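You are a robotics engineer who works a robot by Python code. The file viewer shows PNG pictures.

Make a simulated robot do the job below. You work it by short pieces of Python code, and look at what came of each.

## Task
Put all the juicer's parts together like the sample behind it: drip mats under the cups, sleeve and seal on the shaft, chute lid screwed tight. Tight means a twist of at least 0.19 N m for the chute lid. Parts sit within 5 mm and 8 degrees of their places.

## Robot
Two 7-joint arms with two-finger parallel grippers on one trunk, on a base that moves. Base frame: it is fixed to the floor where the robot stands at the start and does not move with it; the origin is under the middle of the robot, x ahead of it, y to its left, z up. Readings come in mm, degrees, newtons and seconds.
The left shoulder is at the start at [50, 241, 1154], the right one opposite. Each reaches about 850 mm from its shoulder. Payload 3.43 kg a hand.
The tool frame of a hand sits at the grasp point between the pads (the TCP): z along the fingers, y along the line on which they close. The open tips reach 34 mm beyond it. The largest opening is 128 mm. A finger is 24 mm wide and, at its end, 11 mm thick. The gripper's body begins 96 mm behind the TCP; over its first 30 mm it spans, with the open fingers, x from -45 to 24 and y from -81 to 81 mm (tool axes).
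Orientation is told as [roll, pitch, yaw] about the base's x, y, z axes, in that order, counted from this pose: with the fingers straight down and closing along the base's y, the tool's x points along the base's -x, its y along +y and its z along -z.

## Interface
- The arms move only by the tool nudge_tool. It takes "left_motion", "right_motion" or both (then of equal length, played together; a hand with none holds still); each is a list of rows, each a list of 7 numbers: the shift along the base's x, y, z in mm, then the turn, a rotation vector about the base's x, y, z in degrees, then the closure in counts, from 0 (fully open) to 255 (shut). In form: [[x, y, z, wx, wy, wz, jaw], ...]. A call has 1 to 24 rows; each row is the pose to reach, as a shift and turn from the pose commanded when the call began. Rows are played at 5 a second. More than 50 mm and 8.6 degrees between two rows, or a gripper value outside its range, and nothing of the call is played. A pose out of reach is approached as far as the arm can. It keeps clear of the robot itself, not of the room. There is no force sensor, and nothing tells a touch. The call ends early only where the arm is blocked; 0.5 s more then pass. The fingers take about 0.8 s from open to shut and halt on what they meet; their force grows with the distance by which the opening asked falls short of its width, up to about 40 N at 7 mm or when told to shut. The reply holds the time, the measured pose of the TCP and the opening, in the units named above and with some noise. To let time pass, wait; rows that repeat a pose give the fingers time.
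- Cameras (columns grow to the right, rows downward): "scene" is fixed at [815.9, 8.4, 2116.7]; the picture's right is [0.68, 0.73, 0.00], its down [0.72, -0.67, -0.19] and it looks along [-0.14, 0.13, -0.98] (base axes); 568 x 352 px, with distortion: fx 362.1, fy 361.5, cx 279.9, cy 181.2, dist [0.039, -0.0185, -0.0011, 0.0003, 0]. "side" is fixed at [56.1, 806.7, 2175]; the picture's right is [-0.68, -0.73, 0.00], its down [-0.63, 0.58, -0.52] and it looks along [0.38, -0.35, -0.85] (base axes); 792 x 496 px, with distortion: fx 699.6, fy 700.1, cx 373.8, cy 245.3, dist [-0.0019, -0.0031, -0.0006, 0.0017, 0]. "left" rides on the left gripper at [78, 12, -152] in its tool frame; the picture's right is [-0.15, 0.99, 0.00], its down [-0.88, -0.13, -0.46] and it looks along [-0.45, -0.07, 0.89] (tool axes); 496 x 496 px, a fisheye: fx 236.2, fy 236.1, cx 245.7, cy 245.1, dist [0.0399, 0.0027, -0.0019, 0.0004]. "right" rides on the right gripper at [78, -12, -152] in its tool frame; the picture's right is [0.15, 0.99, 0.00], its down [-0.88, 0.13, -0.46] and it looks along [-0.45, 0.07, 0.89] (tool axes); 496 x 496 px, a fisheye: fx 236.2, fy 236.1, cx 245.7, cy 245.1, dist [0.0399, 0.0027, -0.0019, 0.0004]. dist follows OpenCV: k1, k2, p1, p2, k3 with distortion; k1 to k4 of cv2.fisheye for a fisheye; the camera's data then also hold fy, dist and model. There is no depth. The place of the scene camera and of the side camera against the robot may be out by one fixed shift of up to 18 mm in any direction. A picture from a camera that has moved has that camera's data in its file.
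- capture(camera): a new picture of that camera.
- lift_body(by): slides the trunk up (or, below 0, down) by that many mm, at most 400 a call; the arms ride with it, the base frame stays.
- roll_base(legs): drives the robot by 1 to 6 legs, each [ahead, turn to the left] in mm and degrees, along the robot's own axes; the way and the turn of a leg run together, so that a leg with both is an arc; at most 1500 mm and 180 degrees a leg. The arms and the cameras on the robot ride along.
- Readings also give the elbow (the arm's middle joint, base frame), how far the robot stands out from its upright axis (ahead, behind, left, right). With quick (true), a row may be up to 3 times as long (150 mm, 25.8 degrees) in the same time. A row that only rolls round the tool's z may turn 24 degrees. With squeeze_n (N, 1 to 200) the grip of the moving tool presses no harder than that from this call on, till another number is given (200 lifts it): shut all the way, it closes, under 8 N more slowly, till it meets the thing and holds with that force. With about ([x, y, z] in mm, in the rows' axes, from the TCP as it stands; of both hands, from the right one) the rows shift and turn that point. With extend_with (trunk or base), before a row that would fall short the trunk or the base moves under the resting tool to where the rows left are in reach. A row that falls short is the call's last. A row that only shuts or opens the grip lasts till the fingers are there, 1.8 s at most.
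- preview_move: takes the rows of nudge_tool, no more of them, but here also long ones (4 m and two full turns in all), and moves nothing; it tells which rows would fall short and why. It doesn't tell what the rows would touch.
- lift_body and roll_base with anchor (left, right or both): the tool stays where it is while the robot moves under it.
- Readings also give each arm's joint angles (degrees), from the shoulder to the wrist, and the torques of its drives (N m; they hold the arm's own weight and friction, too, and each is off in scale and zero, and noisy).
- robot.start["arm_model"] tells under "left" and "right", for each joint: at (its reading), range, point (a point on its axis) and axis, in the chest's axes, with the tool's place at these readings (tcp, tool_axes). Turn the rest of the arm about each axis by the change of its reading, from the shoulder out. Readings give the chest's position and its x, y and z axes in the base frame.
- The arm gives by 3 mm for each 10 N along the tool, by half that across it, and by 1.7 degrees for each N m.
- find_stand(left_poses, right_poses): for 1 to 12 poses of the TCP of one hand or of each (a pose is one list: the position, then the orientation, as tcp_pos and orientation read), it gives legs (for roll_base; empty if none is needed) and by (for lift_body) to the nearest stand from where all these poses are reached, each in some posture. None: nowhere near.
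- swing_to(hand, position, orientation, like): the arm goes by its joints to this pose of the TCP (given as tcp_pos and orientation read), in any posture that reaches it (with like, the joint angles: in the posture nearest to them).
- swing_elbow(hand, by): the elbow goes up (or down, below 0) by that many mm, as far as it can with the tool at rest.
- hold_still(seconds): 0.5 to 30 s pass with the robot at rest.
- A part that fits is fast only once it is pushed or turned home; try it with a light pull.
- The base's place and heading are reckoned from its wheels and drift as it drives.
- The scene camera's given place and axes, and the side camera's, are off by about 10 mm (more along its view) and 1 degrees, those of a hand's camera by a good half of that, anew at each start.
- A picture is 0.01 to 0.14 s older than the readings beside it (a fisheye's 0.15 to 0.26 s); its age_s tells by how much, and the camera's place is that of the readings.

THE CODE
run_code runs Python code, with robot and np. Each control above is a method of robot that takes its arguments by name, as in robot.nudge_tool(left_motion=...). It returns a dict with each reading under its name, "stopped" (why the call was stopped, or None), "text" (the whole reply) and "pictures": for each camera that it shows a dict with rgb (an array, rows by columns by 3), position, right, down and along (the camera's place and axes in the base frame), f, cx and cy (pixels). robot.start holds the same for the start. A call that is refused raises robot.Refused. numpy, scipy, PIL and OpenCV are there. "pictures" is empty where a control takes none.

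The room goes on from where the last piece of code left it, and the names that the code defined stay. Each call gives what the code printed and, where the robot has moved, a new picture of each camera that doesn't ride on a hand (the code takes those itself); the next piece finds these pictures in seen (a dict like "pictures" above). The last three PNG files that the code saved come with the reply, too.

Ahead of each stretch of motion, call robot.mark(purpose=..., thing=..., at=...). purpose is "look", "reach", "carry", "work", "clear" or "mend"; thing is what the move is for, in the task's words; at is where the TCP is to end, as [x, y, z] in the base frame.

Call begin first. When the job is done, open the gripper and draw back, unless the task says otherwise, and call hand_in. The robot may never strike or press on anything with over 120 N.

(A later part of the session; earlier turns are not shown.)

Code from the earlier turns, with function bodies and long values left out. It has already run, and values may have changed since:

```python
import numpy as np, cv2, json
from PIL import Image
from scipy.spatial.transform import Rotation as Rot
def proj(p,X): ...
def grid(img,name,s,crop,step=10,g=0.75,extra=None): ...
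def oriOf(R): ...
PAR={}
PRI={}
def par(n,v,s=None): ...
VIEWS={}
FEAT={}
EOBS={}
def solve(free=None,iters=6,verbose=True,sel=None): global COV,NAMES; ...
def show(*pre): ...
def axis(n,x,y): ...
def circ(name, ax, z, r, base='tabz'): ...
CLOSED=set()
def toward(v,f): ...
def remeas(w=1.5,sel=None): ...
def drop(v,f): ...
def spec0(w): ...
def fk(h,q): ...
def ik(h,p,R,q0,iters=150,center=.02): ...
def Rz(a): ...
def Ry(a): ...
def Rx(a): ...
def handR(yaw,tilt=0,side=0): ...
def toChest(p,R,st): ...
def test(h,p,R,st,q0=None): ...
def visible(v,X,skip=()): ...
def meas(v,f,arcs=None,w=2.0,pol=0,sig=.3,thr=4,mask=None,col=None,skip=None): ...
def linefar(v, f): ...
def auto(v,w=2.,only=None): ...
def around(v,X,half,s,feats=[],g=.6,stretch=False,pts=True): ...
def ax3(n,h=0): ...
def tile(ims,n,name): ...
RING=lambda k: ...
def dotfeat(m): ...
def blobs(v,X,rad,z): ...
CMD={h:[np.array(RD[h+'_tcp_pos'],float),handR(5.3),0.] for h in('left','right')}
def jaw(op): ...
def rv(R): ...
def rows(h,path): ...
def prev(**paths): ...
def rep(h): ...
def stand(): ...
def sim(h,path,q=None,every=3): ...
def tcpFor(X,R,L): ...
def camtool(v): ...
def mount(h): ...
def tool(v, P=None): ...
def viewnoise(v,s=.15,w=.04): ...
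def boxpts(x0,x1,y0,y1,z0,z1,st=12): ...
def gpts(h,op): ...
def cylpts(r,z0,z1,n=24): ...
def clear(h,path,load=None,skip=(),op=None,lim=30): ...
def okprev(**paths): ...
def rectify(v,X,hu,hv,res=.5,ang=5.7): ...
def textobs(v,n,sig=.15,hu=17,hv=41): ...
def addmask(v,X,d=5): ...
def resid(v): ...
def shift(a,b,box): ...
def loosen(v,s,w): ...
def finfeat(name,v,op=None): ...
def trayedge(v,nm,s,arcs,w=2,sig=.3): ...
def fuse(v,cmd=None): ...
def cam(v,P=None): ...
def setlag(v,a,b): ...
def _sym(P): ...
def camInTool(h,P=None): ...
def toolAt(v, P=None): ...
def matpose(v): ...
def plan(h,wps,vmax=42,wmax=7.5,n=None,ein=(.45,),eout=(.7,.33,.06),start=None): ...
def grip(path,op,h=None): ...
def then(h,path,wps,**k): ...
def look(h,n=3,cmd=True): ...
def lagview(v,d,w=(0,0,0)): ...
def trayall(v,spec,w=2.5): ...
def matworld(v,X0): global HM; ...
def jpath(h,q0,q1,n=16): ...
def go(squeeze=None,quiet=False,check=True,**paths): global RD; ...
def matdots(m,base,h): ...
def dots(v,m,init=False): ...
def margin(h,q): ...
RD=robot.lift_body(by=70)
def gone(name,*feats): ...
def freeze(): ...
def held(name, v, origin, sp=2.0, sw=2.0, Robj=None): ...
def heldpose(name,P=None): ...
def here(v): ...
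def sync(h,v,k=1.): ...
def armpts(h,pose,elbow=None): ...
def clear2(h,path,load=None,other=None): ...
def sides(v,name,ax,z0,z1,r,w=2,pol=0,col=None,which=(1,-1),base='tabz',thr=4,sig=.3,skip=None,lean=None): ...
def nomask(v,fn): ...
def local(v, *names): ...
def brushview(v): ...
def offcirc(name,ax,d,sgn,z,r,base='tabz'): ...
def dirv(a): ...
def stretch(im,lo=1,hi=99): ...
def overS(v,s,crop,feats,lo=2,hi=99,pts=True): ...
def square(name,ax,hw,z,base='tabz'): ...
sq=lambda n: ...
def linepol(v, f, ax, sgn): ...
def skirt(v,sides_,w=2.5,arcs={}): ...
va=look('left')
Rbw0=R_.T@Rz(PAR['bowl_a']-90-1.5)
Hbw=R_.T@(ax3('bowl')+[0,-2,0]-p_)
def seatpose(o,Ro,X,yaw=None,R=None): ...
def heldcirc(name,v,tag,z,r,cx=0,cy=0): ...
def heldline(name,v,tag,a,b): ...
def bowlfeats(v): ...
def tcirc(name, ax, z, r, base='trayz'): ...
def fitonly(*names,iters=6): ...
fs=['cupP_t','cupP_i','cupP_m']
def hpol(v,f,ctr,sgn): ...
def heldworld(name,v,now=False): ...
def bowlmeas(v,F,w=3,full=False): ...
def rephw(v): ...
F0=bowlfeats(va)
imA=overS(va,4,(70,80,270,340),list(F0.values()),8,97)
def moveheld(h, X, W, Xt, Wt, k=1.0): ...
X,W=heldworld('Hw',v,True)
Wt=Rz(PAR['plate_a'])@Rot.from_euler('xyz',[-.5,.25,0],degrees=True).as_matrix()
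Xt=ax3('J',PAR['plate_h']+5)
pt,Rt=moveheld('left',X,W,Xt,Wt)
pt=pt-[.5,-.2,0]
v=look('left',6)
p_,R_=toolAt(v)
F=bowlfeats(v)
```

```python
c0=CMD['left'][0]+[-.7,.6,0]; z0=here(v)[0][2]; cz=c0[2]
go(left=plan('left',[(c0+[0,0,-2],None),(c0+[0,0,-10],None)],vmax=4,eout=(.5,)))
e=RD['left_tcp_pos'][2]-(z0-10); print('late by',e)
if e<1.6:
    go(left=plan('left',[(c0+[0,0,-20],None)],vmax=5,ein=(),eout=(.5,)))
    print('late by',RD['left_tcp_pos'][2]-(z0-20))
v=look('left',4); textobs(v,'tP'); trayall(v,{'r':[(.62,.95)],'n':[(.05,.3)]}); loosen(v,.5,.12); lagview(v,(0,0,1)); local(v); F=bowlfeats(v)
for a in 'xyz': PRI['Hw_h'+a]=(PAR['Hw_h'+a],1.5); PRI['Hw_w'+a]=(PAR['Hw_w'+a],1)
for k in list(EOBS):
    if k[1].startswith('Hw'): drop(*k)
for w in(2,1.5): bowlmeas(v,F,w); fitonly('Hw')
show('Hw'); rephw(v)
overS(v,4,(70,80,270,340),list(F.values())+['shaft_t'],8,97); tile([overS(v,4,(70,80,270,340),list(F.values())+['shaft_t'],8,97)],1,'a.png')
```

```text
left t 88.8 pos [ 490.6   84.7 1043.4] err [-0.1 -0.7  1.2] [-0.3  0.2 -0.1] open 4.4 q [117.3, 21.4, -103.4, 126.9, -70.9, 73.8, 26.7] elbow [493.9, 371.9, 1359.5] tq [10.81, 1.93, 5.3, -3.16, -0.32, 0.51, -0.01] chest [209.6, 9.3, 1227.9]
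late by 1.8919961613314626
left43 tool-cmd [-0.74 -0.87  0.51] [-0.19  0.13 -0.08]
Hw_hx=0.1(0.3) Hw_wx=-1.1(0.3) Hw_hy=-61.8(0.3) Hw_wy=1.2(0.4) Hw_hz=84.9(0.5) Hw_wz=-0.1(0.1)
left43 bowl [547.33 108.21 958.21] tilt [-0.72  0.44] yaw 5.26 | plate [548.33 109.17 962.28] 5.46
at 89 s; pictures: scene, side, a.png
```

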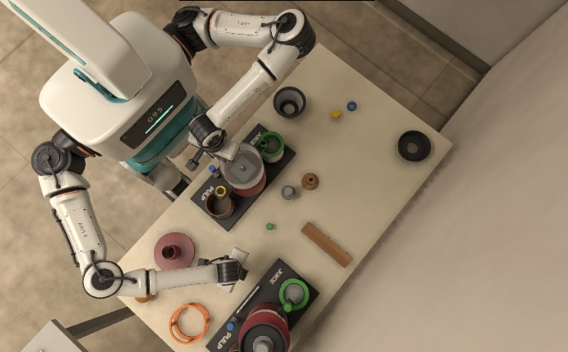

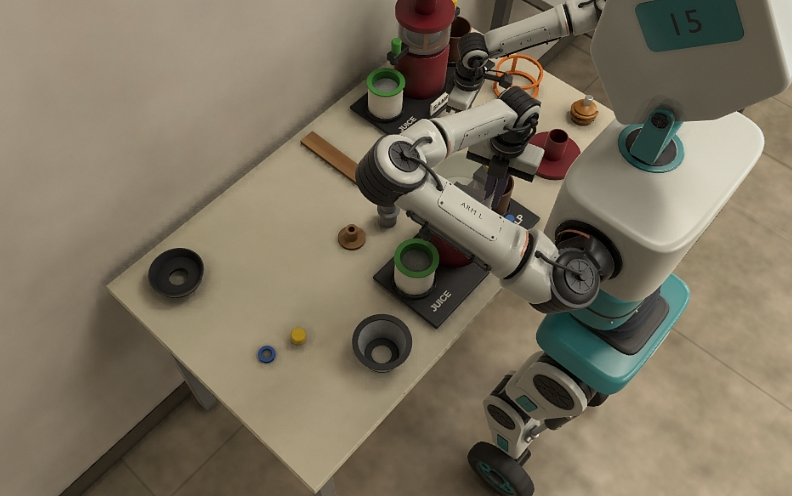

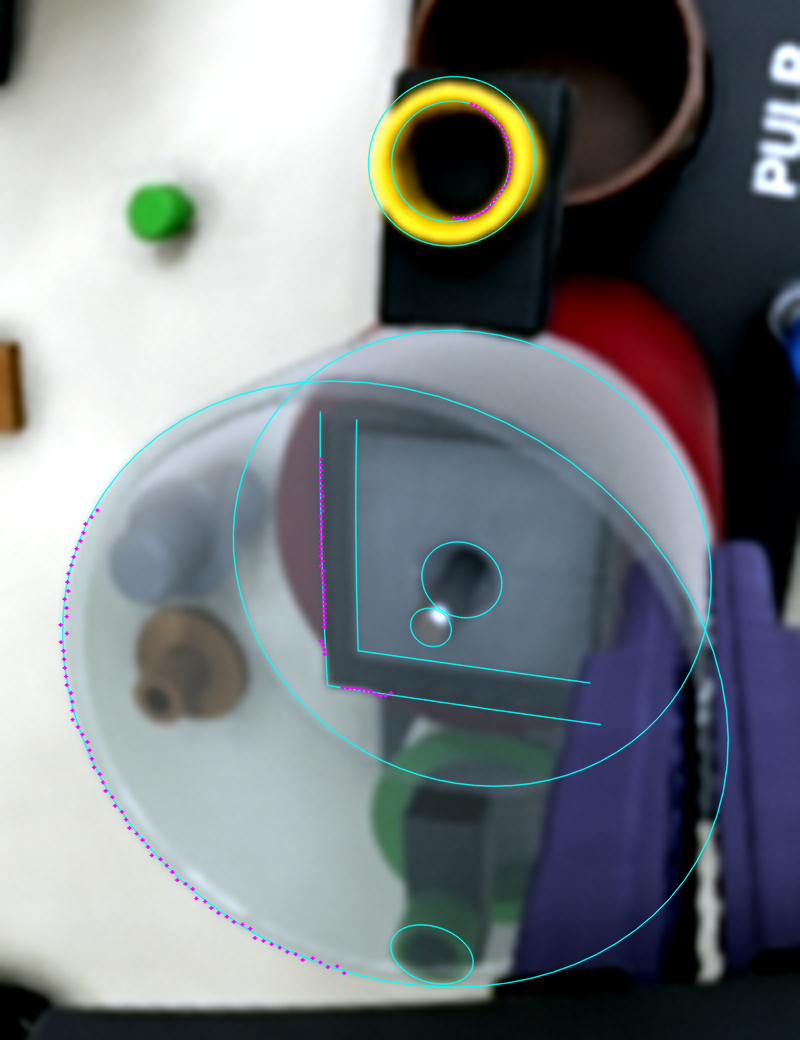

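```python
c0=CMD['left'][0].copy()
go(left=plan('left',[(c0+[0,0,-12],None)],vmax=5,ein=(),eout=(.5,.1)))
v=look('left',4); textobs(v,'tP'); trayall(v,{'r':[(.62,.95)],'n':[(.05,.3)]}); loosen(v,.5,.2); local(v); F=bowlfeats(v)
for k in list(EOBS):
    if k[1].startswith('Hw'): drop(*k)
for w in(2,1.5): bowlmeas(v,F,w); fitonly('Hw')
show('Hw'); rephw(v)
```

```text
left t 89.7 pos [ 489.7   83.9 1038.5] err [-1.  -1.5  8.3] [-0.2 -0.5  0.1] open 4.4 q [117.0, 20.9, -103.9, 127.4, -72.2, 73.3, 27.9] elbow [492.6, 370.5, 1357.9] tq [7.49, -0.68, 1.19, -2.03, -0.94, -0.12, 0.15] chest [208.8, 9.6, 1229.1]
left44 tool-cmd [-1.3  -1.98  8.3 ] [-0.13 -0.32  0.03]
Hw_hx=0.0(0.3) Hw_wx=-1.1(0.3) Hw_hy=-61.8(0.3) Hw_wy=1.0(0.4) Hw_hz=84.9(0.5) Hw_wz=-0.1(0.1)
left44 bowl [547.39 108.18 954.6 ] tilt [-0.38 -0.03] yaw 5.42 | plate [548.33 109.17 962.28] 5.46
at 90 s; pictures: scene, side
```

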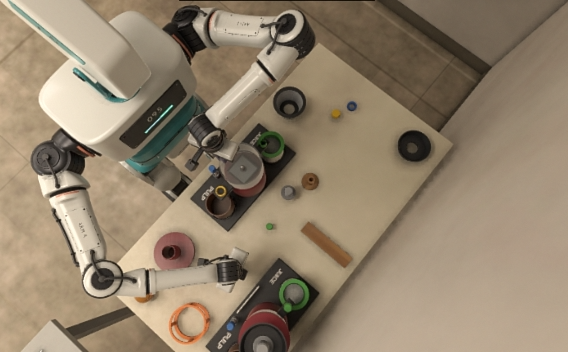

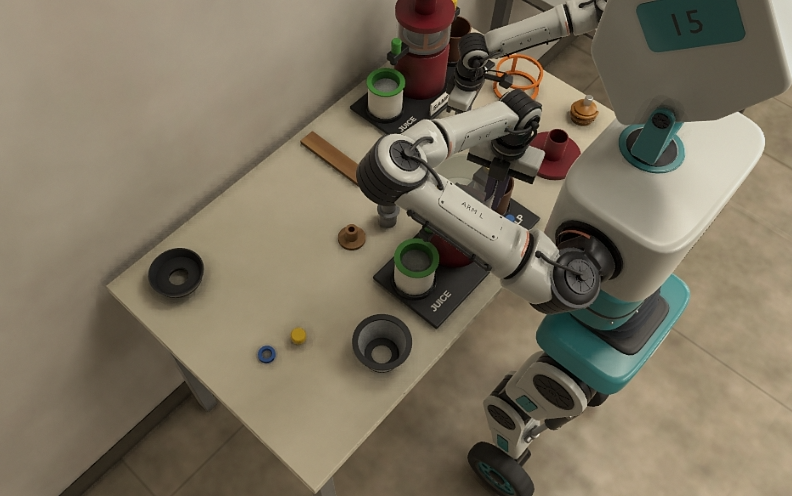

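```python
par('mt_h',151,5)
def plateb(s):
    f0=FEAT['plate_'+s]
    def fn(P,t):
        X=f0(P,t); X[:,2]=P['tabz']+P['mt_h']; return X
    FEAT['mt_'+s]=fn
for s in 'nlfr': plateb(s)
REDO=(1,-.5,-.5)
for a,ss in(('left29','fl'),('left23','l'),('right32','r'),('left28','nr'),('side1','l'),('right0','n'),('left1','l')):
    for s in ss:
        f='mt_'+s; meas(a,f,[(.15,.85)],3,col=tuple(np.array(REDO)*linepol(a,f,'J',1)),thr=2)
fitonly('mt'); remeas(1.5,lambda a,f:f.startswith('mt')); fitonly('mt'); show('mt_h','plate_h','tabz')
# sample bowl
axis('SB',957,-182); par('SB_a',95.4,1); par('SB_z',954,20)
offcirc('SBg_o','SB','gsp_d',1,'ys_o_h','gs_o_r','SB_z'); circ('SB_t','SB','bowl_t_h','bowl_t_r','SB_z'); circ('SB_fl','SB','sk_h','bowl_t_r','SB_z')
square('SBsk','SB','sk_o','zero','SB_z');square('SBskt','SB','sk_o','sk_h','SB_z')
a=np.radians(PAR['stray_a']); off=np.array([PAR['J_x']-PAR['tray_x'],PAR['J_y']-PAR['tray_y']]); PAR['SB_x'],PAR['SB_y']=np.array([PAR['stray_x'],PAR['stray_y']])+off; print(PAR['SB_x'],PAR['SB_y'],FEAT['p_sgplug'](PAR,0))
fs=['SBg_o','SB_t','SB_fl']+sq('SBsk')
tile([around('left29',ax3('J',155),50,5,['mt_f','mt_l','plate_f','plate_l']),around('left23',ax3('J',155),62,4,['mt_l','plate_l']),around('side0',(950,-150,990),42,6,fs),around('left10',(950,-150,990),50,5,fs),around('left9',(950,-150,990),50,5,fs),around('right4',(950,-100,990),36,7,fs)],3,'a.png')
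```

```text
mt_h=145.9(0.1)
plate_hu=33.5 plate_hv=33.9 plate_h=160.6
tabz=801.7
957.4088787445404 -183.87884499478616 [[ 946.89819574  -81.88372821 1018.16343323]]
at 90 s; pictures: a.png
```

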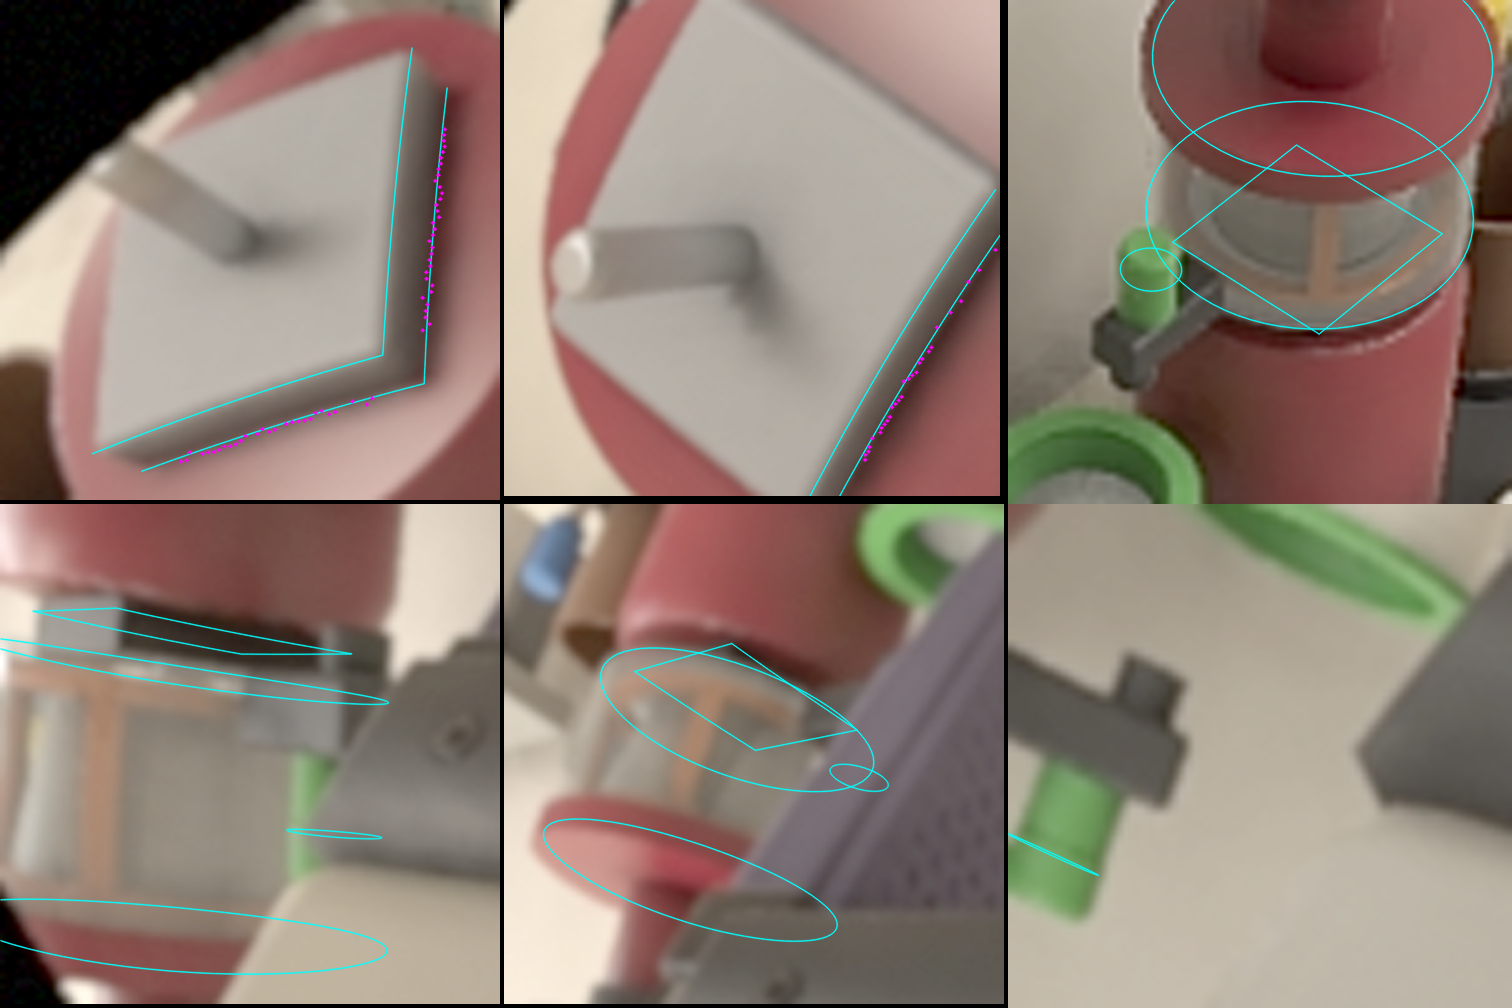

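```python
def wrench(h,t0,t1,q=None):
    q=RD[h+'_joint angles'] if q is None else q; pp,RR,ax,pt=fk(h,q); A=Rz(stand()[2]); J=np.hstack([np.cross(ax,(pp-pt)/1000)@A.T,ax@A.T])
    sg=np.array([.45,.6,.4,.35,.13,.17,.05]); dt=np.array(t1)-np.array(t0); pr=np.diag([1/8,1/8,1/100,1/.5,1/.5,1/.5])
    w=np.linalg.lstsq(np.vstack([J/sg[:,None],pr]),np.r_[-dt/sg,np.zeros(6)],rcond=None)[0]; return w.round(2)
T0=np.mean([[10.81,1.93,5.3,-3.16,-.32,.51,-.01],[10.74,.74,5.88,-2.83,-.25,.08,-.01],[10.57,1.27,5.51,-3.31,-.22,.04,-.06]],0)
print('force on the hand',wrench('left',T0,RD['left_joint torques']))
c0=CMD['left'][0].copy()
robot.mark(purpose='work',thing='bowl',at=[489.7,84,1033.5])
go(left=plan('left',[(c0+[0,0,-7],None)],vmax=4,ein=(),eout=(.5,.1)))
print('force on the hand',wrench('left',T0,RD['left_joint torques']))
def bowlnow():
    global v,F
    v=look('left',4,cmd=False); textobs(v,'tP'); trayall(v,{'r':[(.62,.95)],'n':[(.05,.3)]}); loosen(v,.5,.15); local(v); F=bowlfeats(v)
    for k in list(EOBS):
        if k[1].startswith('Hw'): drop(*k)
    for w in(3,2,1.5): bowlmeas(v,F,w); fitonly('Hw')
    show('Hw'); return rephw(v)
bowlnow(); tile([overS(v,4,(70,60,330,340),list(F.values())+['shaft_t'],8,97)],1,'a.png')
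```

```text
force on the hand [-1.31  1.72 18.88 -0.13  0.47 -0.17]
left t 90.7 pos [ 487.6   84.8 1038.8] err [-3.1 -0.6 15.6] [-0.1 -1.1  0.1] open 4.5 q [117.0, 20.8, -103.9, 127.8, -72.9, 73.1, 28.6] elbow [492.6, 370.5, 1357.9] tq [3.2, -2.3, -2.37, -1.56, -1.44, -0.99, 0.12] chest [207.3, 9.4, 1228.5]
force on the hand [-4.07  5.23 37.85 -0.06  0.37 -0.14]
left45 tool-cmd [-2.71 -1.28 15.4 ] [-0.17 -1.08  0.16]
Hw_hx=0.2(0.3) Hw_wx=-1.1(0.3) Hw_hy=-61.8(0.3) Hw_wy=1.1(0.4) Hw_hz=84.9(0.5) Hw_wz=-0.1(0.1)
left45 bowl [547.09 108.28 955.28] tilt [-0.75 -0.77] yaw 5.46 | plate [548.33 109.17 962.28] 5.46
at 91 s; pictures: scene, side, a.png
```

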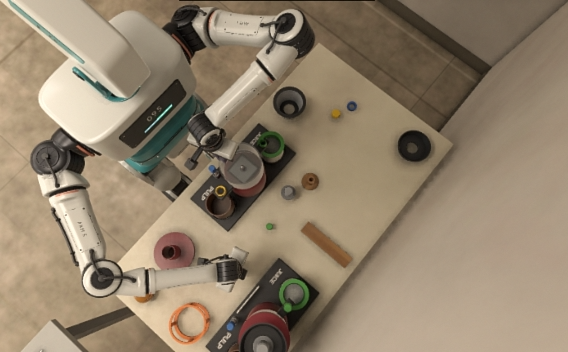

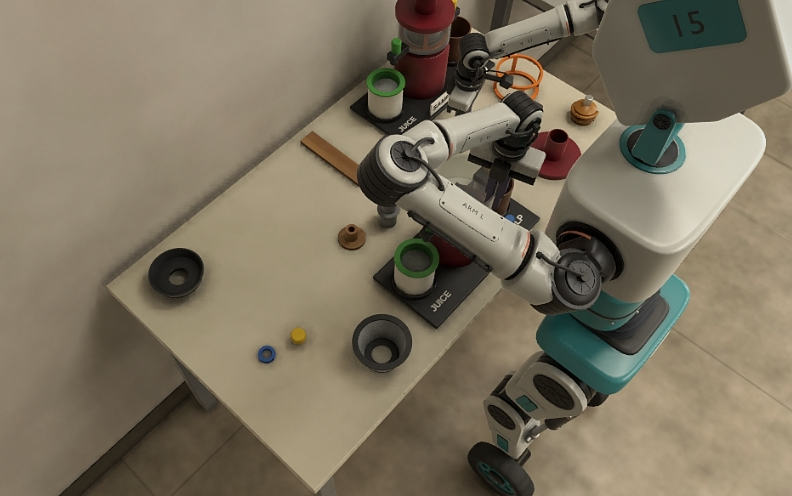

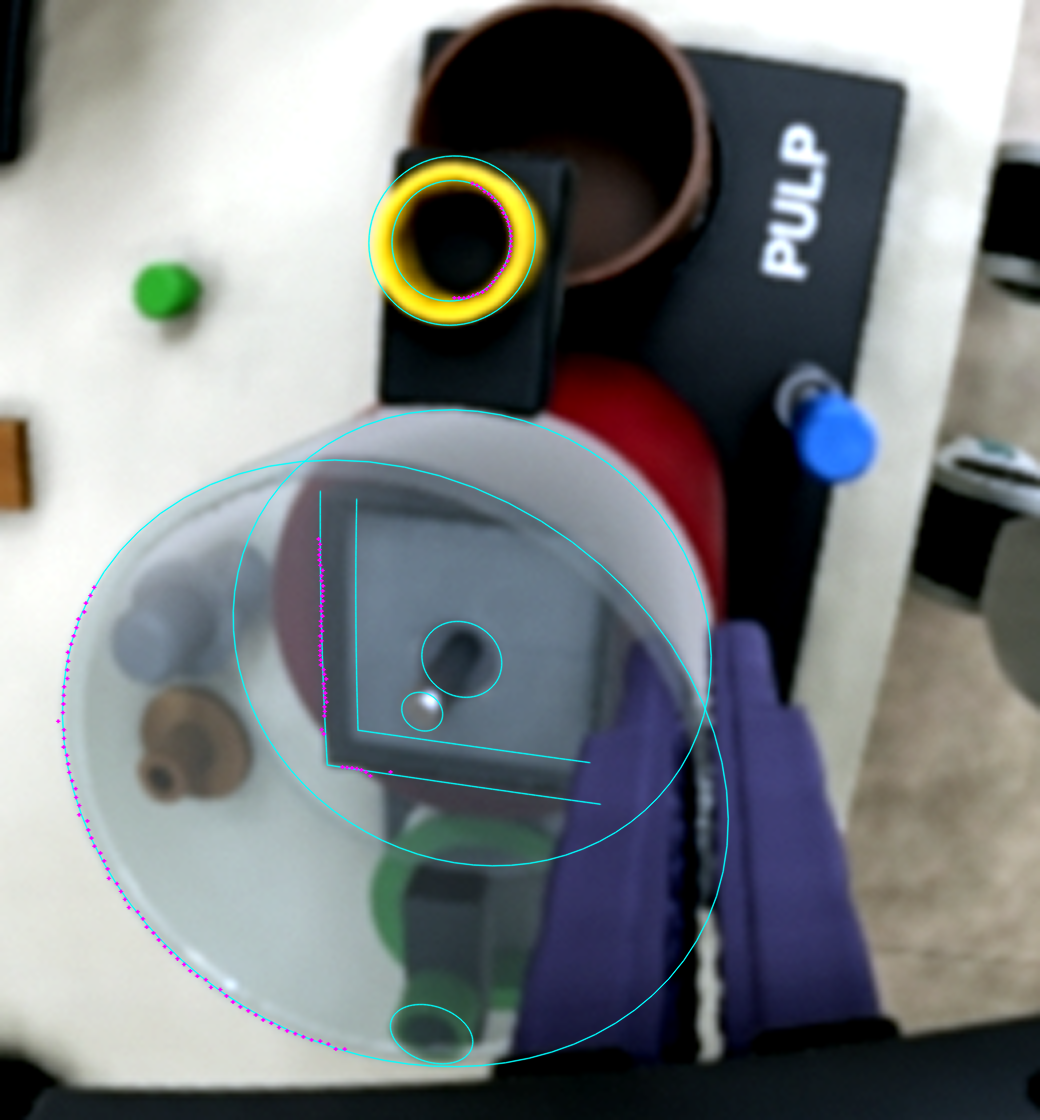

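```python
def wire(v,im,s,crop,segs,col=(0,255,255)):
    c=cam(v); x0,y0=crop[:2]
    for X in segs:
        X=np.array(X,float); Q=np.vstack([np.linspace(a,b,6) for a,b in zip(X[:-1],X[1:])])
        cv2.polylines(im,[np.round(((proj(c,Q)-[x0,y0]+.5)*s-.5)*16).astype(np.int32)],False,col,1,cv2.LINE_AA,4)
    return im
def ring3(c,z,r): a=np.linspace(0,2*np.pi,25); return np.c_[c[0]+r*np.cos(a),c[1]+r*np.sin(a),np.full(25,z)]
def spout(X,ang,sgn,zb=15,zt=33,zn=2,zs=50.8):
    hw,L,rs,rn=(11,115,12,7.5) if sgn>0 else (18,121,16,12)
    A=Rz(ang-90); T=lambda Q:np.array(Q,float)@A.T+X; c=(0,sgn*100.5)
    segs=[T([(-hw,sgn*67,z),(-hw,sgn*L,z),(hw,sgn*L,z),(hw,sgn*67,z)]) for z in(zb,zt)]+[T(ring3(c,zs,rs)),T(ring3(c,zn,rn))]
    return segs
def shot(v,X,half,s,segs,g=.7):
    u=proj(cam(v),X)[0]; H,W=VIEWS[v]['p']['rgb'].shape[:2]; x0=int(np.clip(u[0]-half,0,W-2*half)); y0=int(np.clip(u[1]-half,0,H-2*half)); crop=(x0,y0,x0+2*half,y0+2*half)
    return wire(v,grid(VIEWS[v]['p']['rgb'],None,s,crop,g=g),s,crop,segs)
B0=ax3('bowl'); SB=np.array([PAR['SB_x'],PAR['SB_y'],954.]); gS=SB+[-9.5,100,30]; yS=SB+[9.5,-100,30]
tile([shot('right3',B0+[-19,-100,25],40,6,spout(B0,79.4,-1)),shot('left13',B0+[-19,-100,25],24,10,spout(B0,79.4,-1)),shot('left24',B0+[19,100,25],30,8,spout(B0,79.4,1)),shot('side0',B0+[19,100,25],20,12,spout(B0,79.4,1)),
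      shot('right4',gS,30,8,spout(SB,95.4,1)),shot('right11',yS,30,8,spout(SB,95.4,-1)),shot('left10',gS,40,6,spout(SB,95.4,1)),shot('side0',gS,20,12,spout(SB,95.4,1))],4,'a.png')
```

```text
at 91 s; pictures: a.png
```

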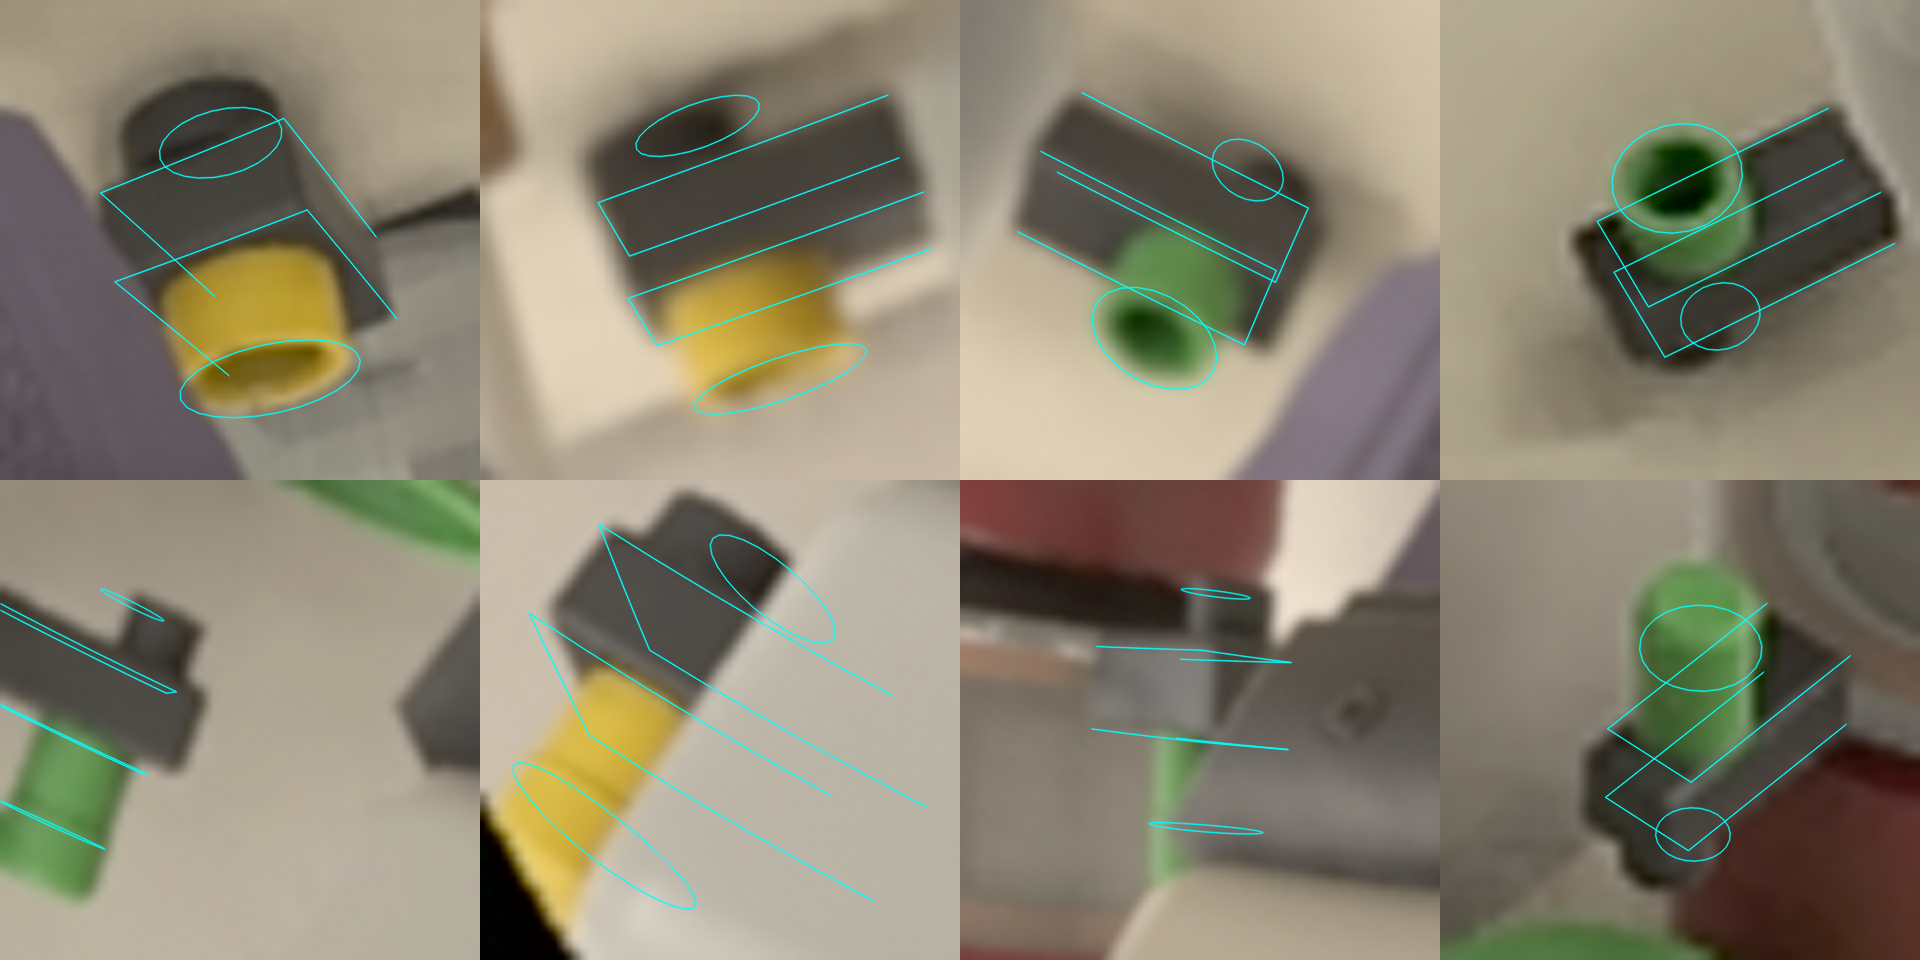

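```python
def sq3(X,ang,hw,z): return np.array([(-hw,-hw,z),(-hw,hw,z),(hw,hw,z),(hw,-hw,z),(-hw,-hw,z)],float)@Rz(ang).T+[X[0],X[1],0]
circ('mtop','J',149,65); par('mside_r',66,3)
REDN=(-.4,.6,.4)
meas('left29','mtop',[(120,175)],3,col=REDN,thr=3); meas('left23','mtop',[(100,200)],3,col=REDN,thr=3); meas('left28','mtop',[(150,230)],3,col=REDN,thr=3); meas('right1','mtop',[(150,230)],3,col=REDN,thr=3); meas('left1','mtop',[(150,260)],3,col=REDN,thr=3);meas('side0','mtop',[(150,250)],3,col=REDN,thr=3)
for a,wh in(('right4',(1,-1)),('right7',(1,-1)),('left13',(-1,1))): sides(a,'mside','J',40,75,'mside_r',3,col=REDN,which=wh,thr=8)
fitonly('mtop','mside'); remeas(1.5,lambda a,f:f.startswith(('mtop','mside'))); fitonly('mtop','mside'); show('mtop','mside','tabz')
ims=[around(a,ax3('J',150),h,s,['mtop']) for a,h,s in(('left29',80,3),('left23',120,2),('left28',120,2),('left1',60,4))]
ims+=[shot('left10',SB+[-20,30,0],48,10,[ring3(SB,948,65)]),shot('left10',SB+[-20,30,0],48,10,[sq3(SB,5.4,39.3,952),sq3(SB,5.4,39.3,965)])]
tile(ims[:4],4,'a.png'); tile(ims[4:],2,'b.png')
```

```text
mtop_h=152.5(0.3) mtop_r=58.1(0.2)
mside_r=67.1(0.1)
tabz=801.7
at 91 s; pictures: a.png, b.png
```

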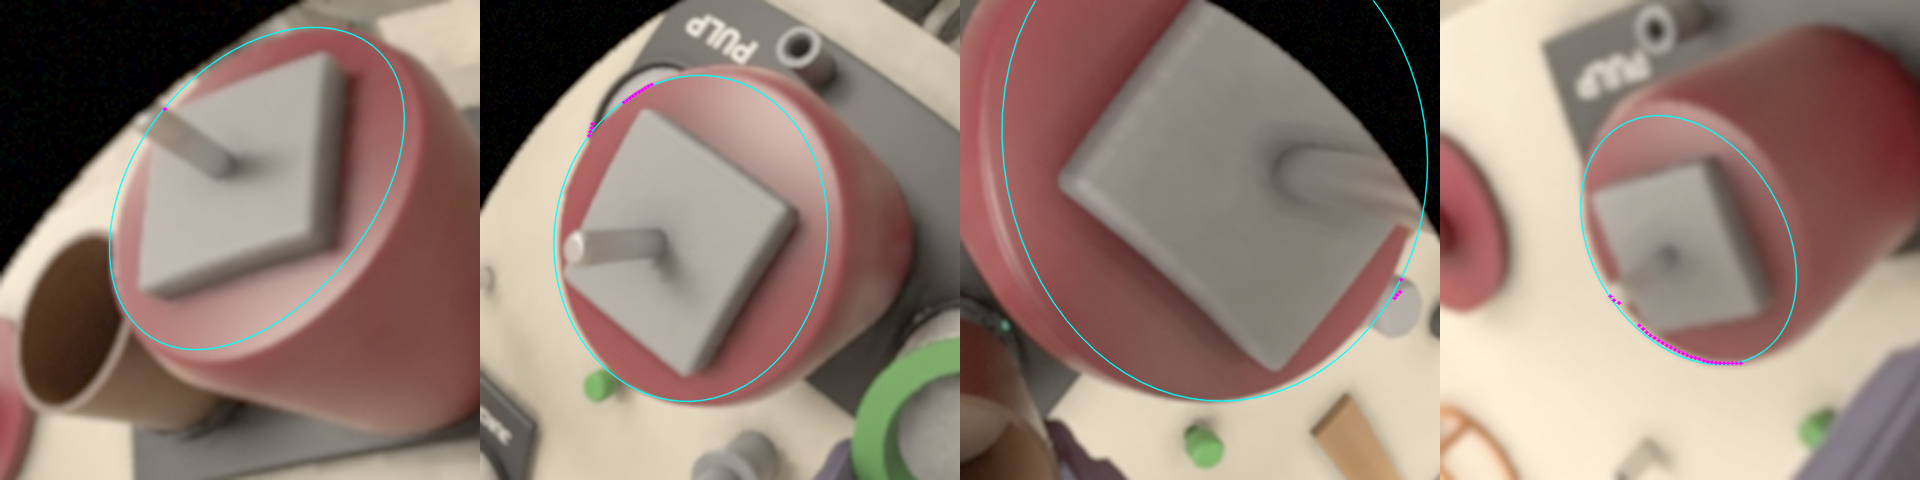

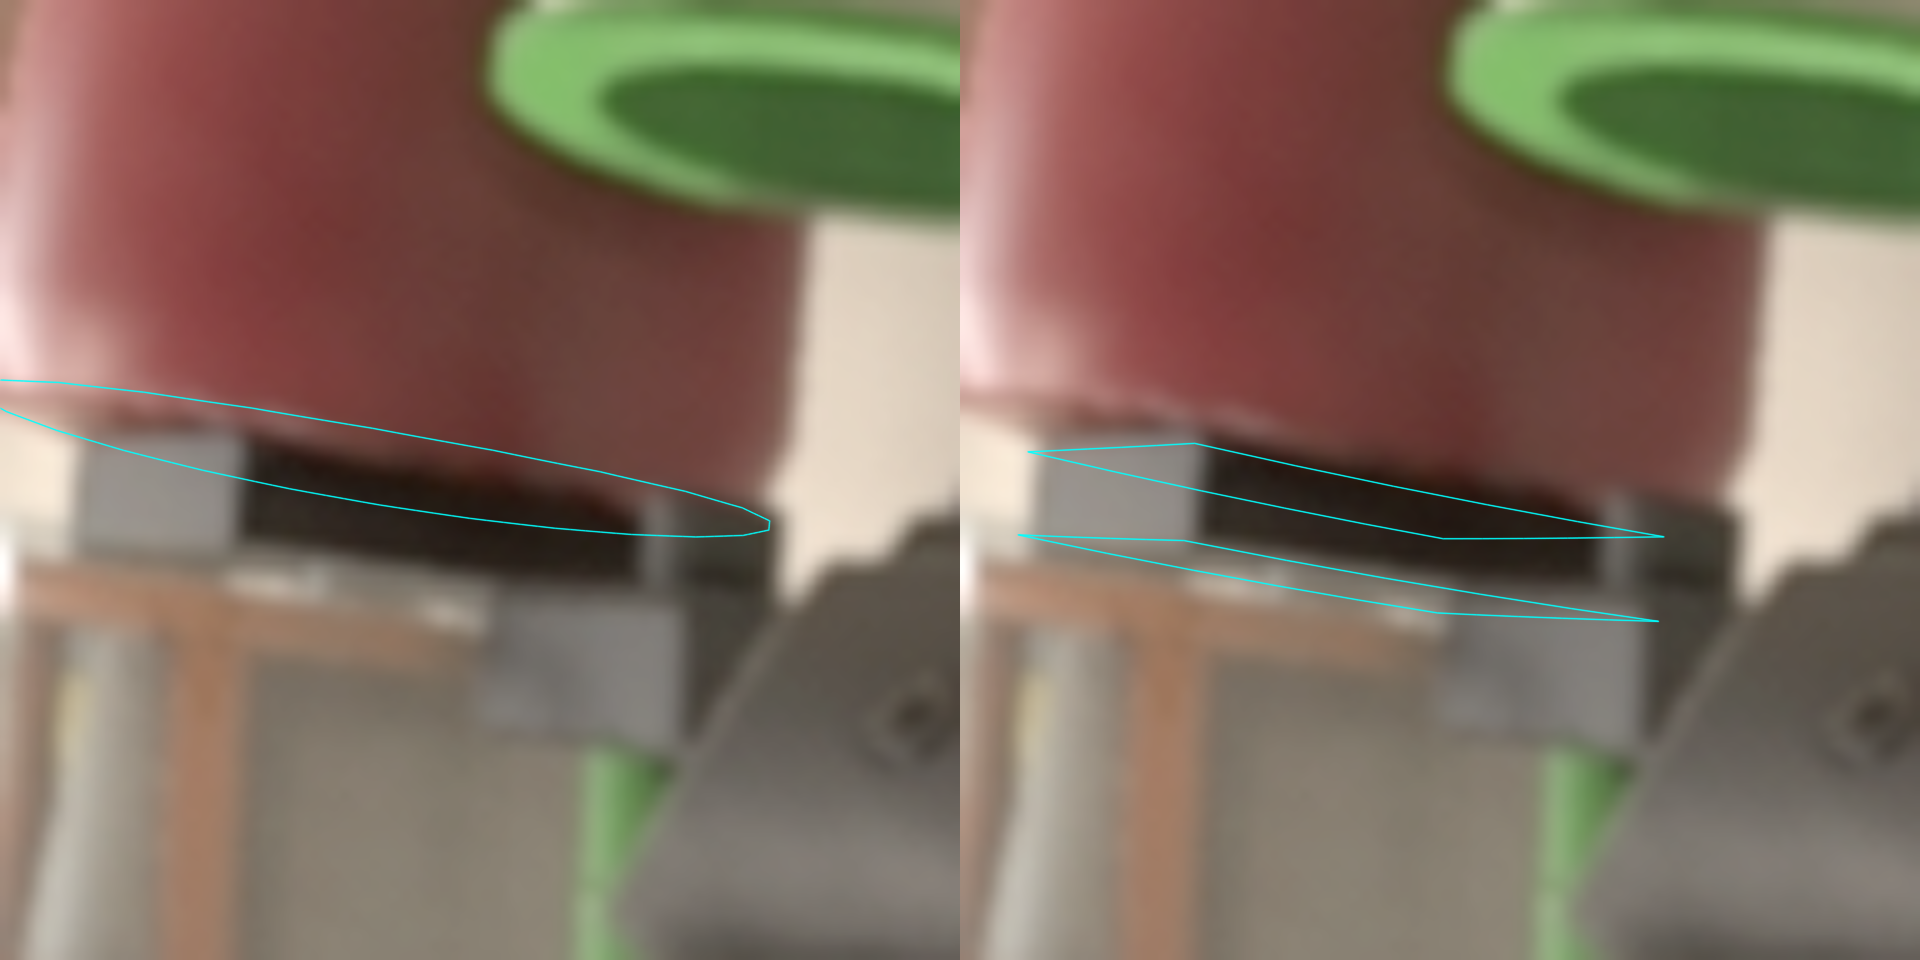

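```python
c0=CMD['left'][0].copy(); print(c0)
robot.mark(purpose='work',thing='bowl',at=[490,84,1044])
go(left=plan('left',[(np.r_[c0[:2],1044.5],None)],vmax=8,ein=(),eout=(.5,.1)))
print('force on the hand',wrench('left',T0,RD['left_joint torques'])); bowlnow()
```

```text
[ 490.6984901    85.37555365 1023.21979987]
left t 92.0 pos [ 488.9   83.3 1044.5] err [-1.8 -2.1  0. ] [ 0.2 -0.   0.4] open 4.4 q [118.4, 20.7, -103.0, 126.7, -69.8, 74.2, 27.3] elbow [489.3, 368.8, 1360.8] tq [11.2, 1.71, 5.7, -2.91, -0.1, 0.3, -0.01] chest [211.2, 8.1, 1225.5]
force on the hand [ 0.79 -1.13 -1.79  0.14  0.03 -0.02]
left46 tool-cmd [-1.01 -2.19  0.36] [ 0.21 -0.06  0.32]
Hw_hx=0.4(0.3) Hw_wx=-1.2(0.3) Hw_hy=-61.8(0.3) Hw_wy=1.3(0.4) Hw_hz=84.8(0.5) Hw_wz=0.0(0.1)
left46 bowl [547.28 108.19 960.82] tilt [-0.41  0.23] yaw 5.54 | plate [548.33 109.17 962.28] 5.46
at 92 s; pictures: scene, side
```

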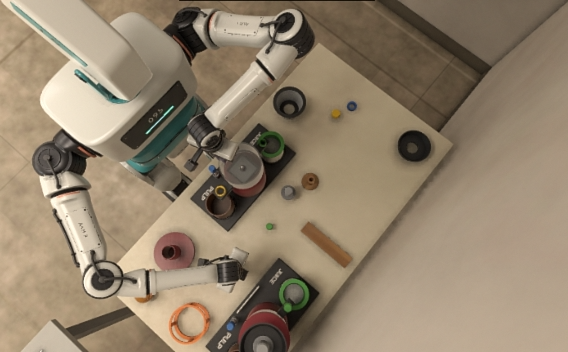

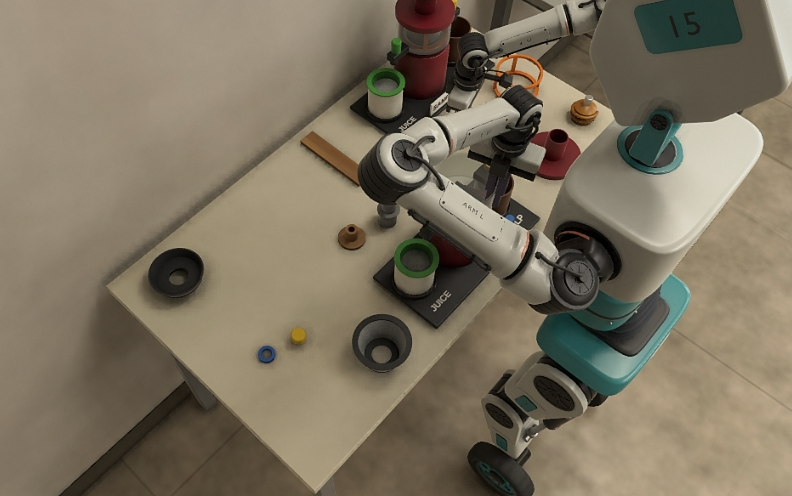

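```python
import inspect
for c in ['scene','side']:
    p=robot.capture(camera=c)['pictures'][c]['rgb']; Image.fromarray(p).resize((p.shape[1]*2,p.shape[0]*2),Image.LANCZOS).save(c+'.png')
```

```text
at 92 s; pictures: scene.png, side.png
```

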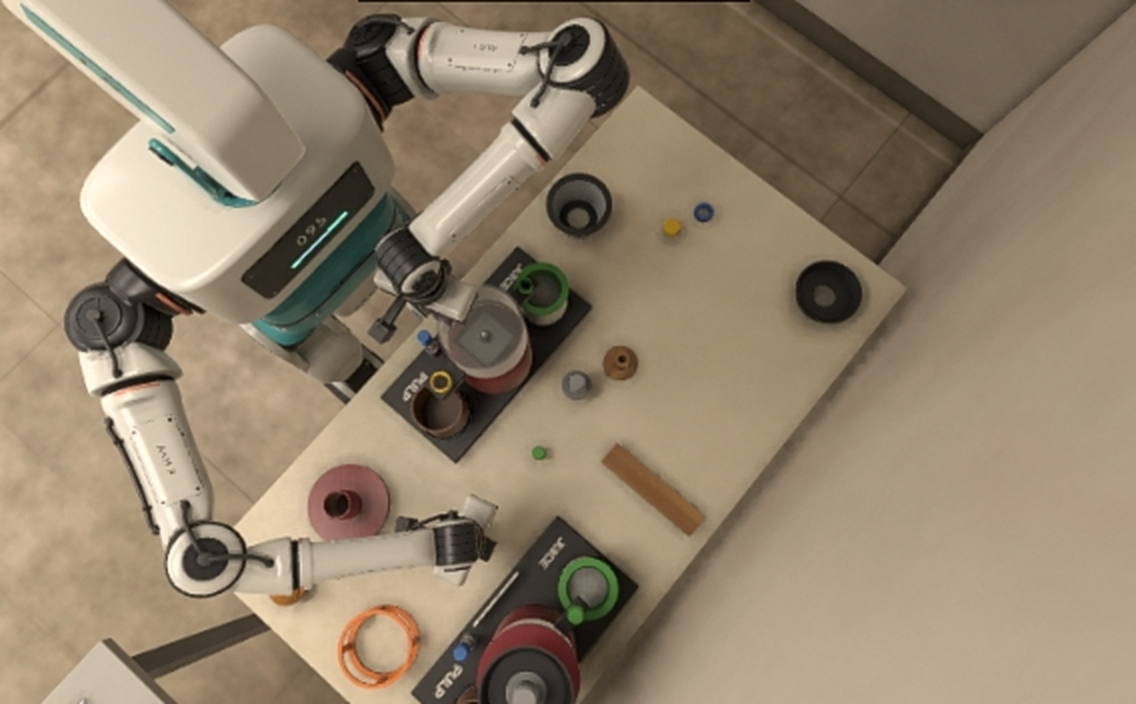

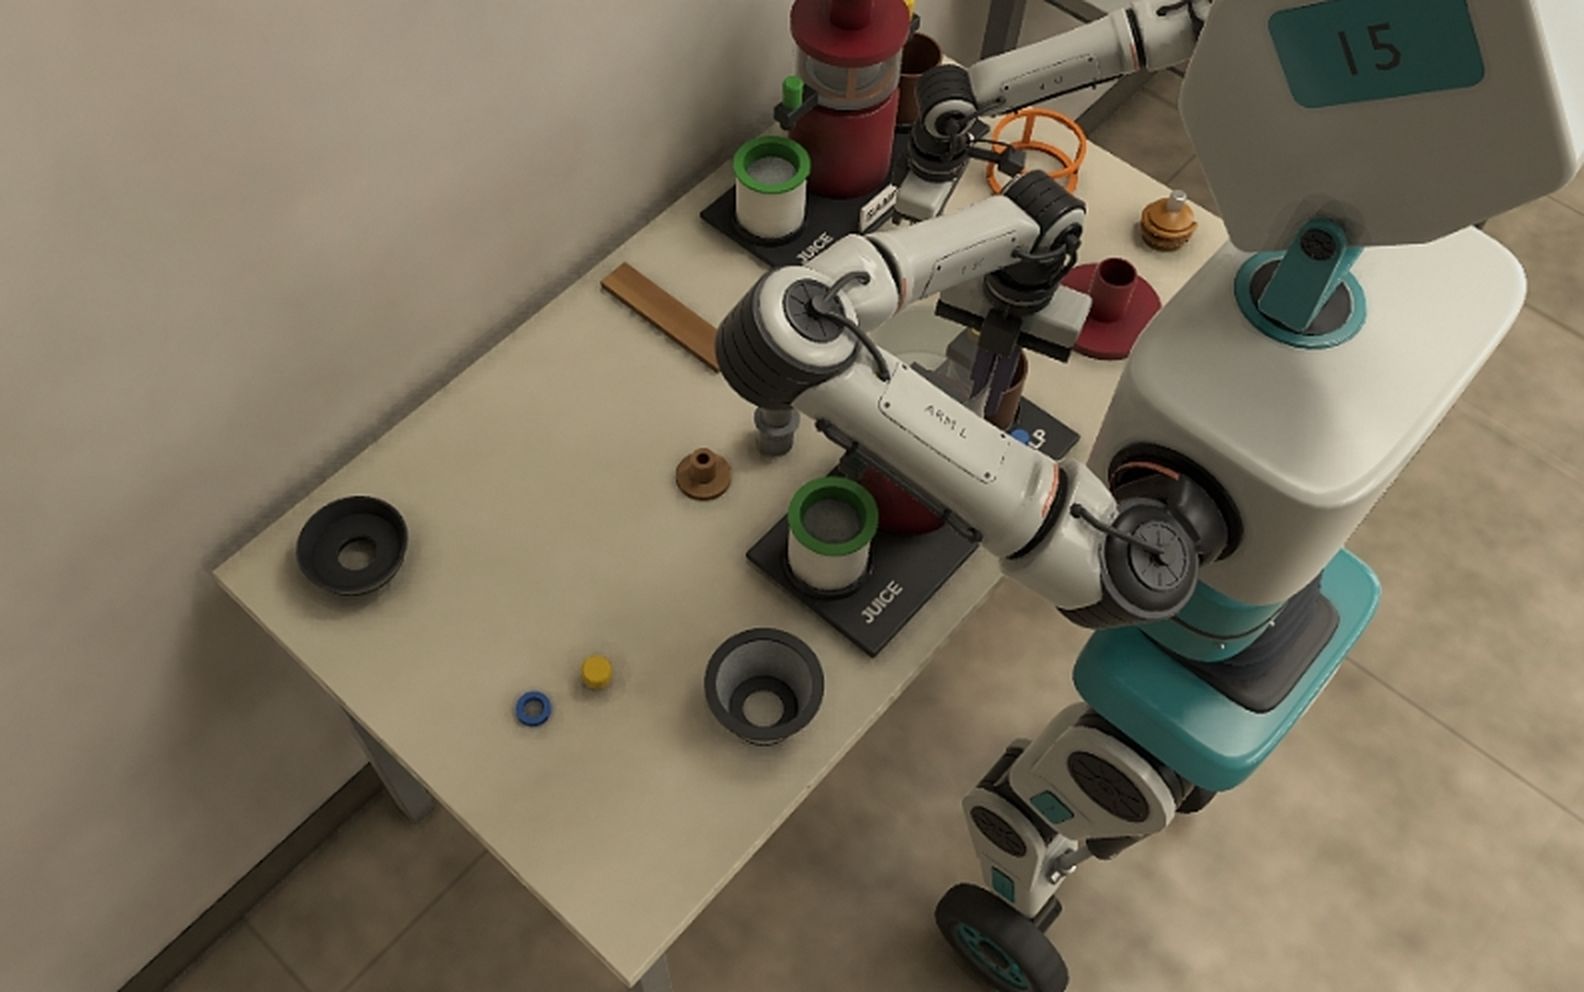

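```python
X,W=bowlnow()
Image.fromarray(cv2.resize(VIEWS[v]['p']['rgb'],None,fx=2.4,fy=2.4,interpolation=cv2.INTER_CUBIC)).save('l.png')
show('plate','sk','bowl','J','mot','S_','Sb','Sg','Sy','ys','gs')
print(RD['left_joint angles'],RD['right_joint angles'])
```

```text
left47 tool-cmd [-1.01 -2.19  0.36] [ 0.21 -0.06  0.32]
Hw_hx=0.5(0.3) Hw_wx=-1.2(0.3) Hw_hy=-61.7(0.3) Hw_wy=1.4(0.4) Hw_hz=84.7(0.5) Hw_wz=0.0(0.1)
left47 bowl [547.27 108.13 960.89] tilt [-0.46  0.2 ] yaw 5.55 | plate [548.33 109.17 962.28] 5.46
plate_x=548.3 plate_y=109.1 plate_a=5.5 plate_hu=33.5 plate_hv=33.9 plate_h=160.6
sk_o=39.3 sk_i=34.4 sk_h=13.2
bowl_x=858.1 bowl_y=377.7 bowl_t_h=91.0 bowl_t_r=66.8 bowl_b_r=66.0 bowl_a=79.4 bowl_hole_h=16.6 bowl_hole_r=10.5 bowl_i_r=63.4 bowl_fl_h=17.3
J_x=548.3 J_y=109.2
mot_t_h=143.1 mot_t_r=65.4 mot_b_h=14.6 mot_b_r=68.1
S_x=957.0 S_y=-179.0
Sb_x=971.0 Sb_y=-313.0 Sbr_x=871.0 Sbr_y=-248.0
Sg_x=945.0 Sg_y=-77.0

ysp_x=839.4 ysp_y=277.6 ysp_d=101.6 ys_o_h=50.8 ys_o_r=16.1 ys_i_r=11.5
gsp_x=875.1 gsp_y=476.5 gsp_d=100.1 gs_o_r=12.0 gs_i_r=7.8
[118.4, 20.7, -103.0, 126.7, -69.8, 74.2, 27.3] [86.2, 29.6, -109.3, 76.4, -88.3, 68.5, -149.6]
at 92 s; pictures: l.png
```

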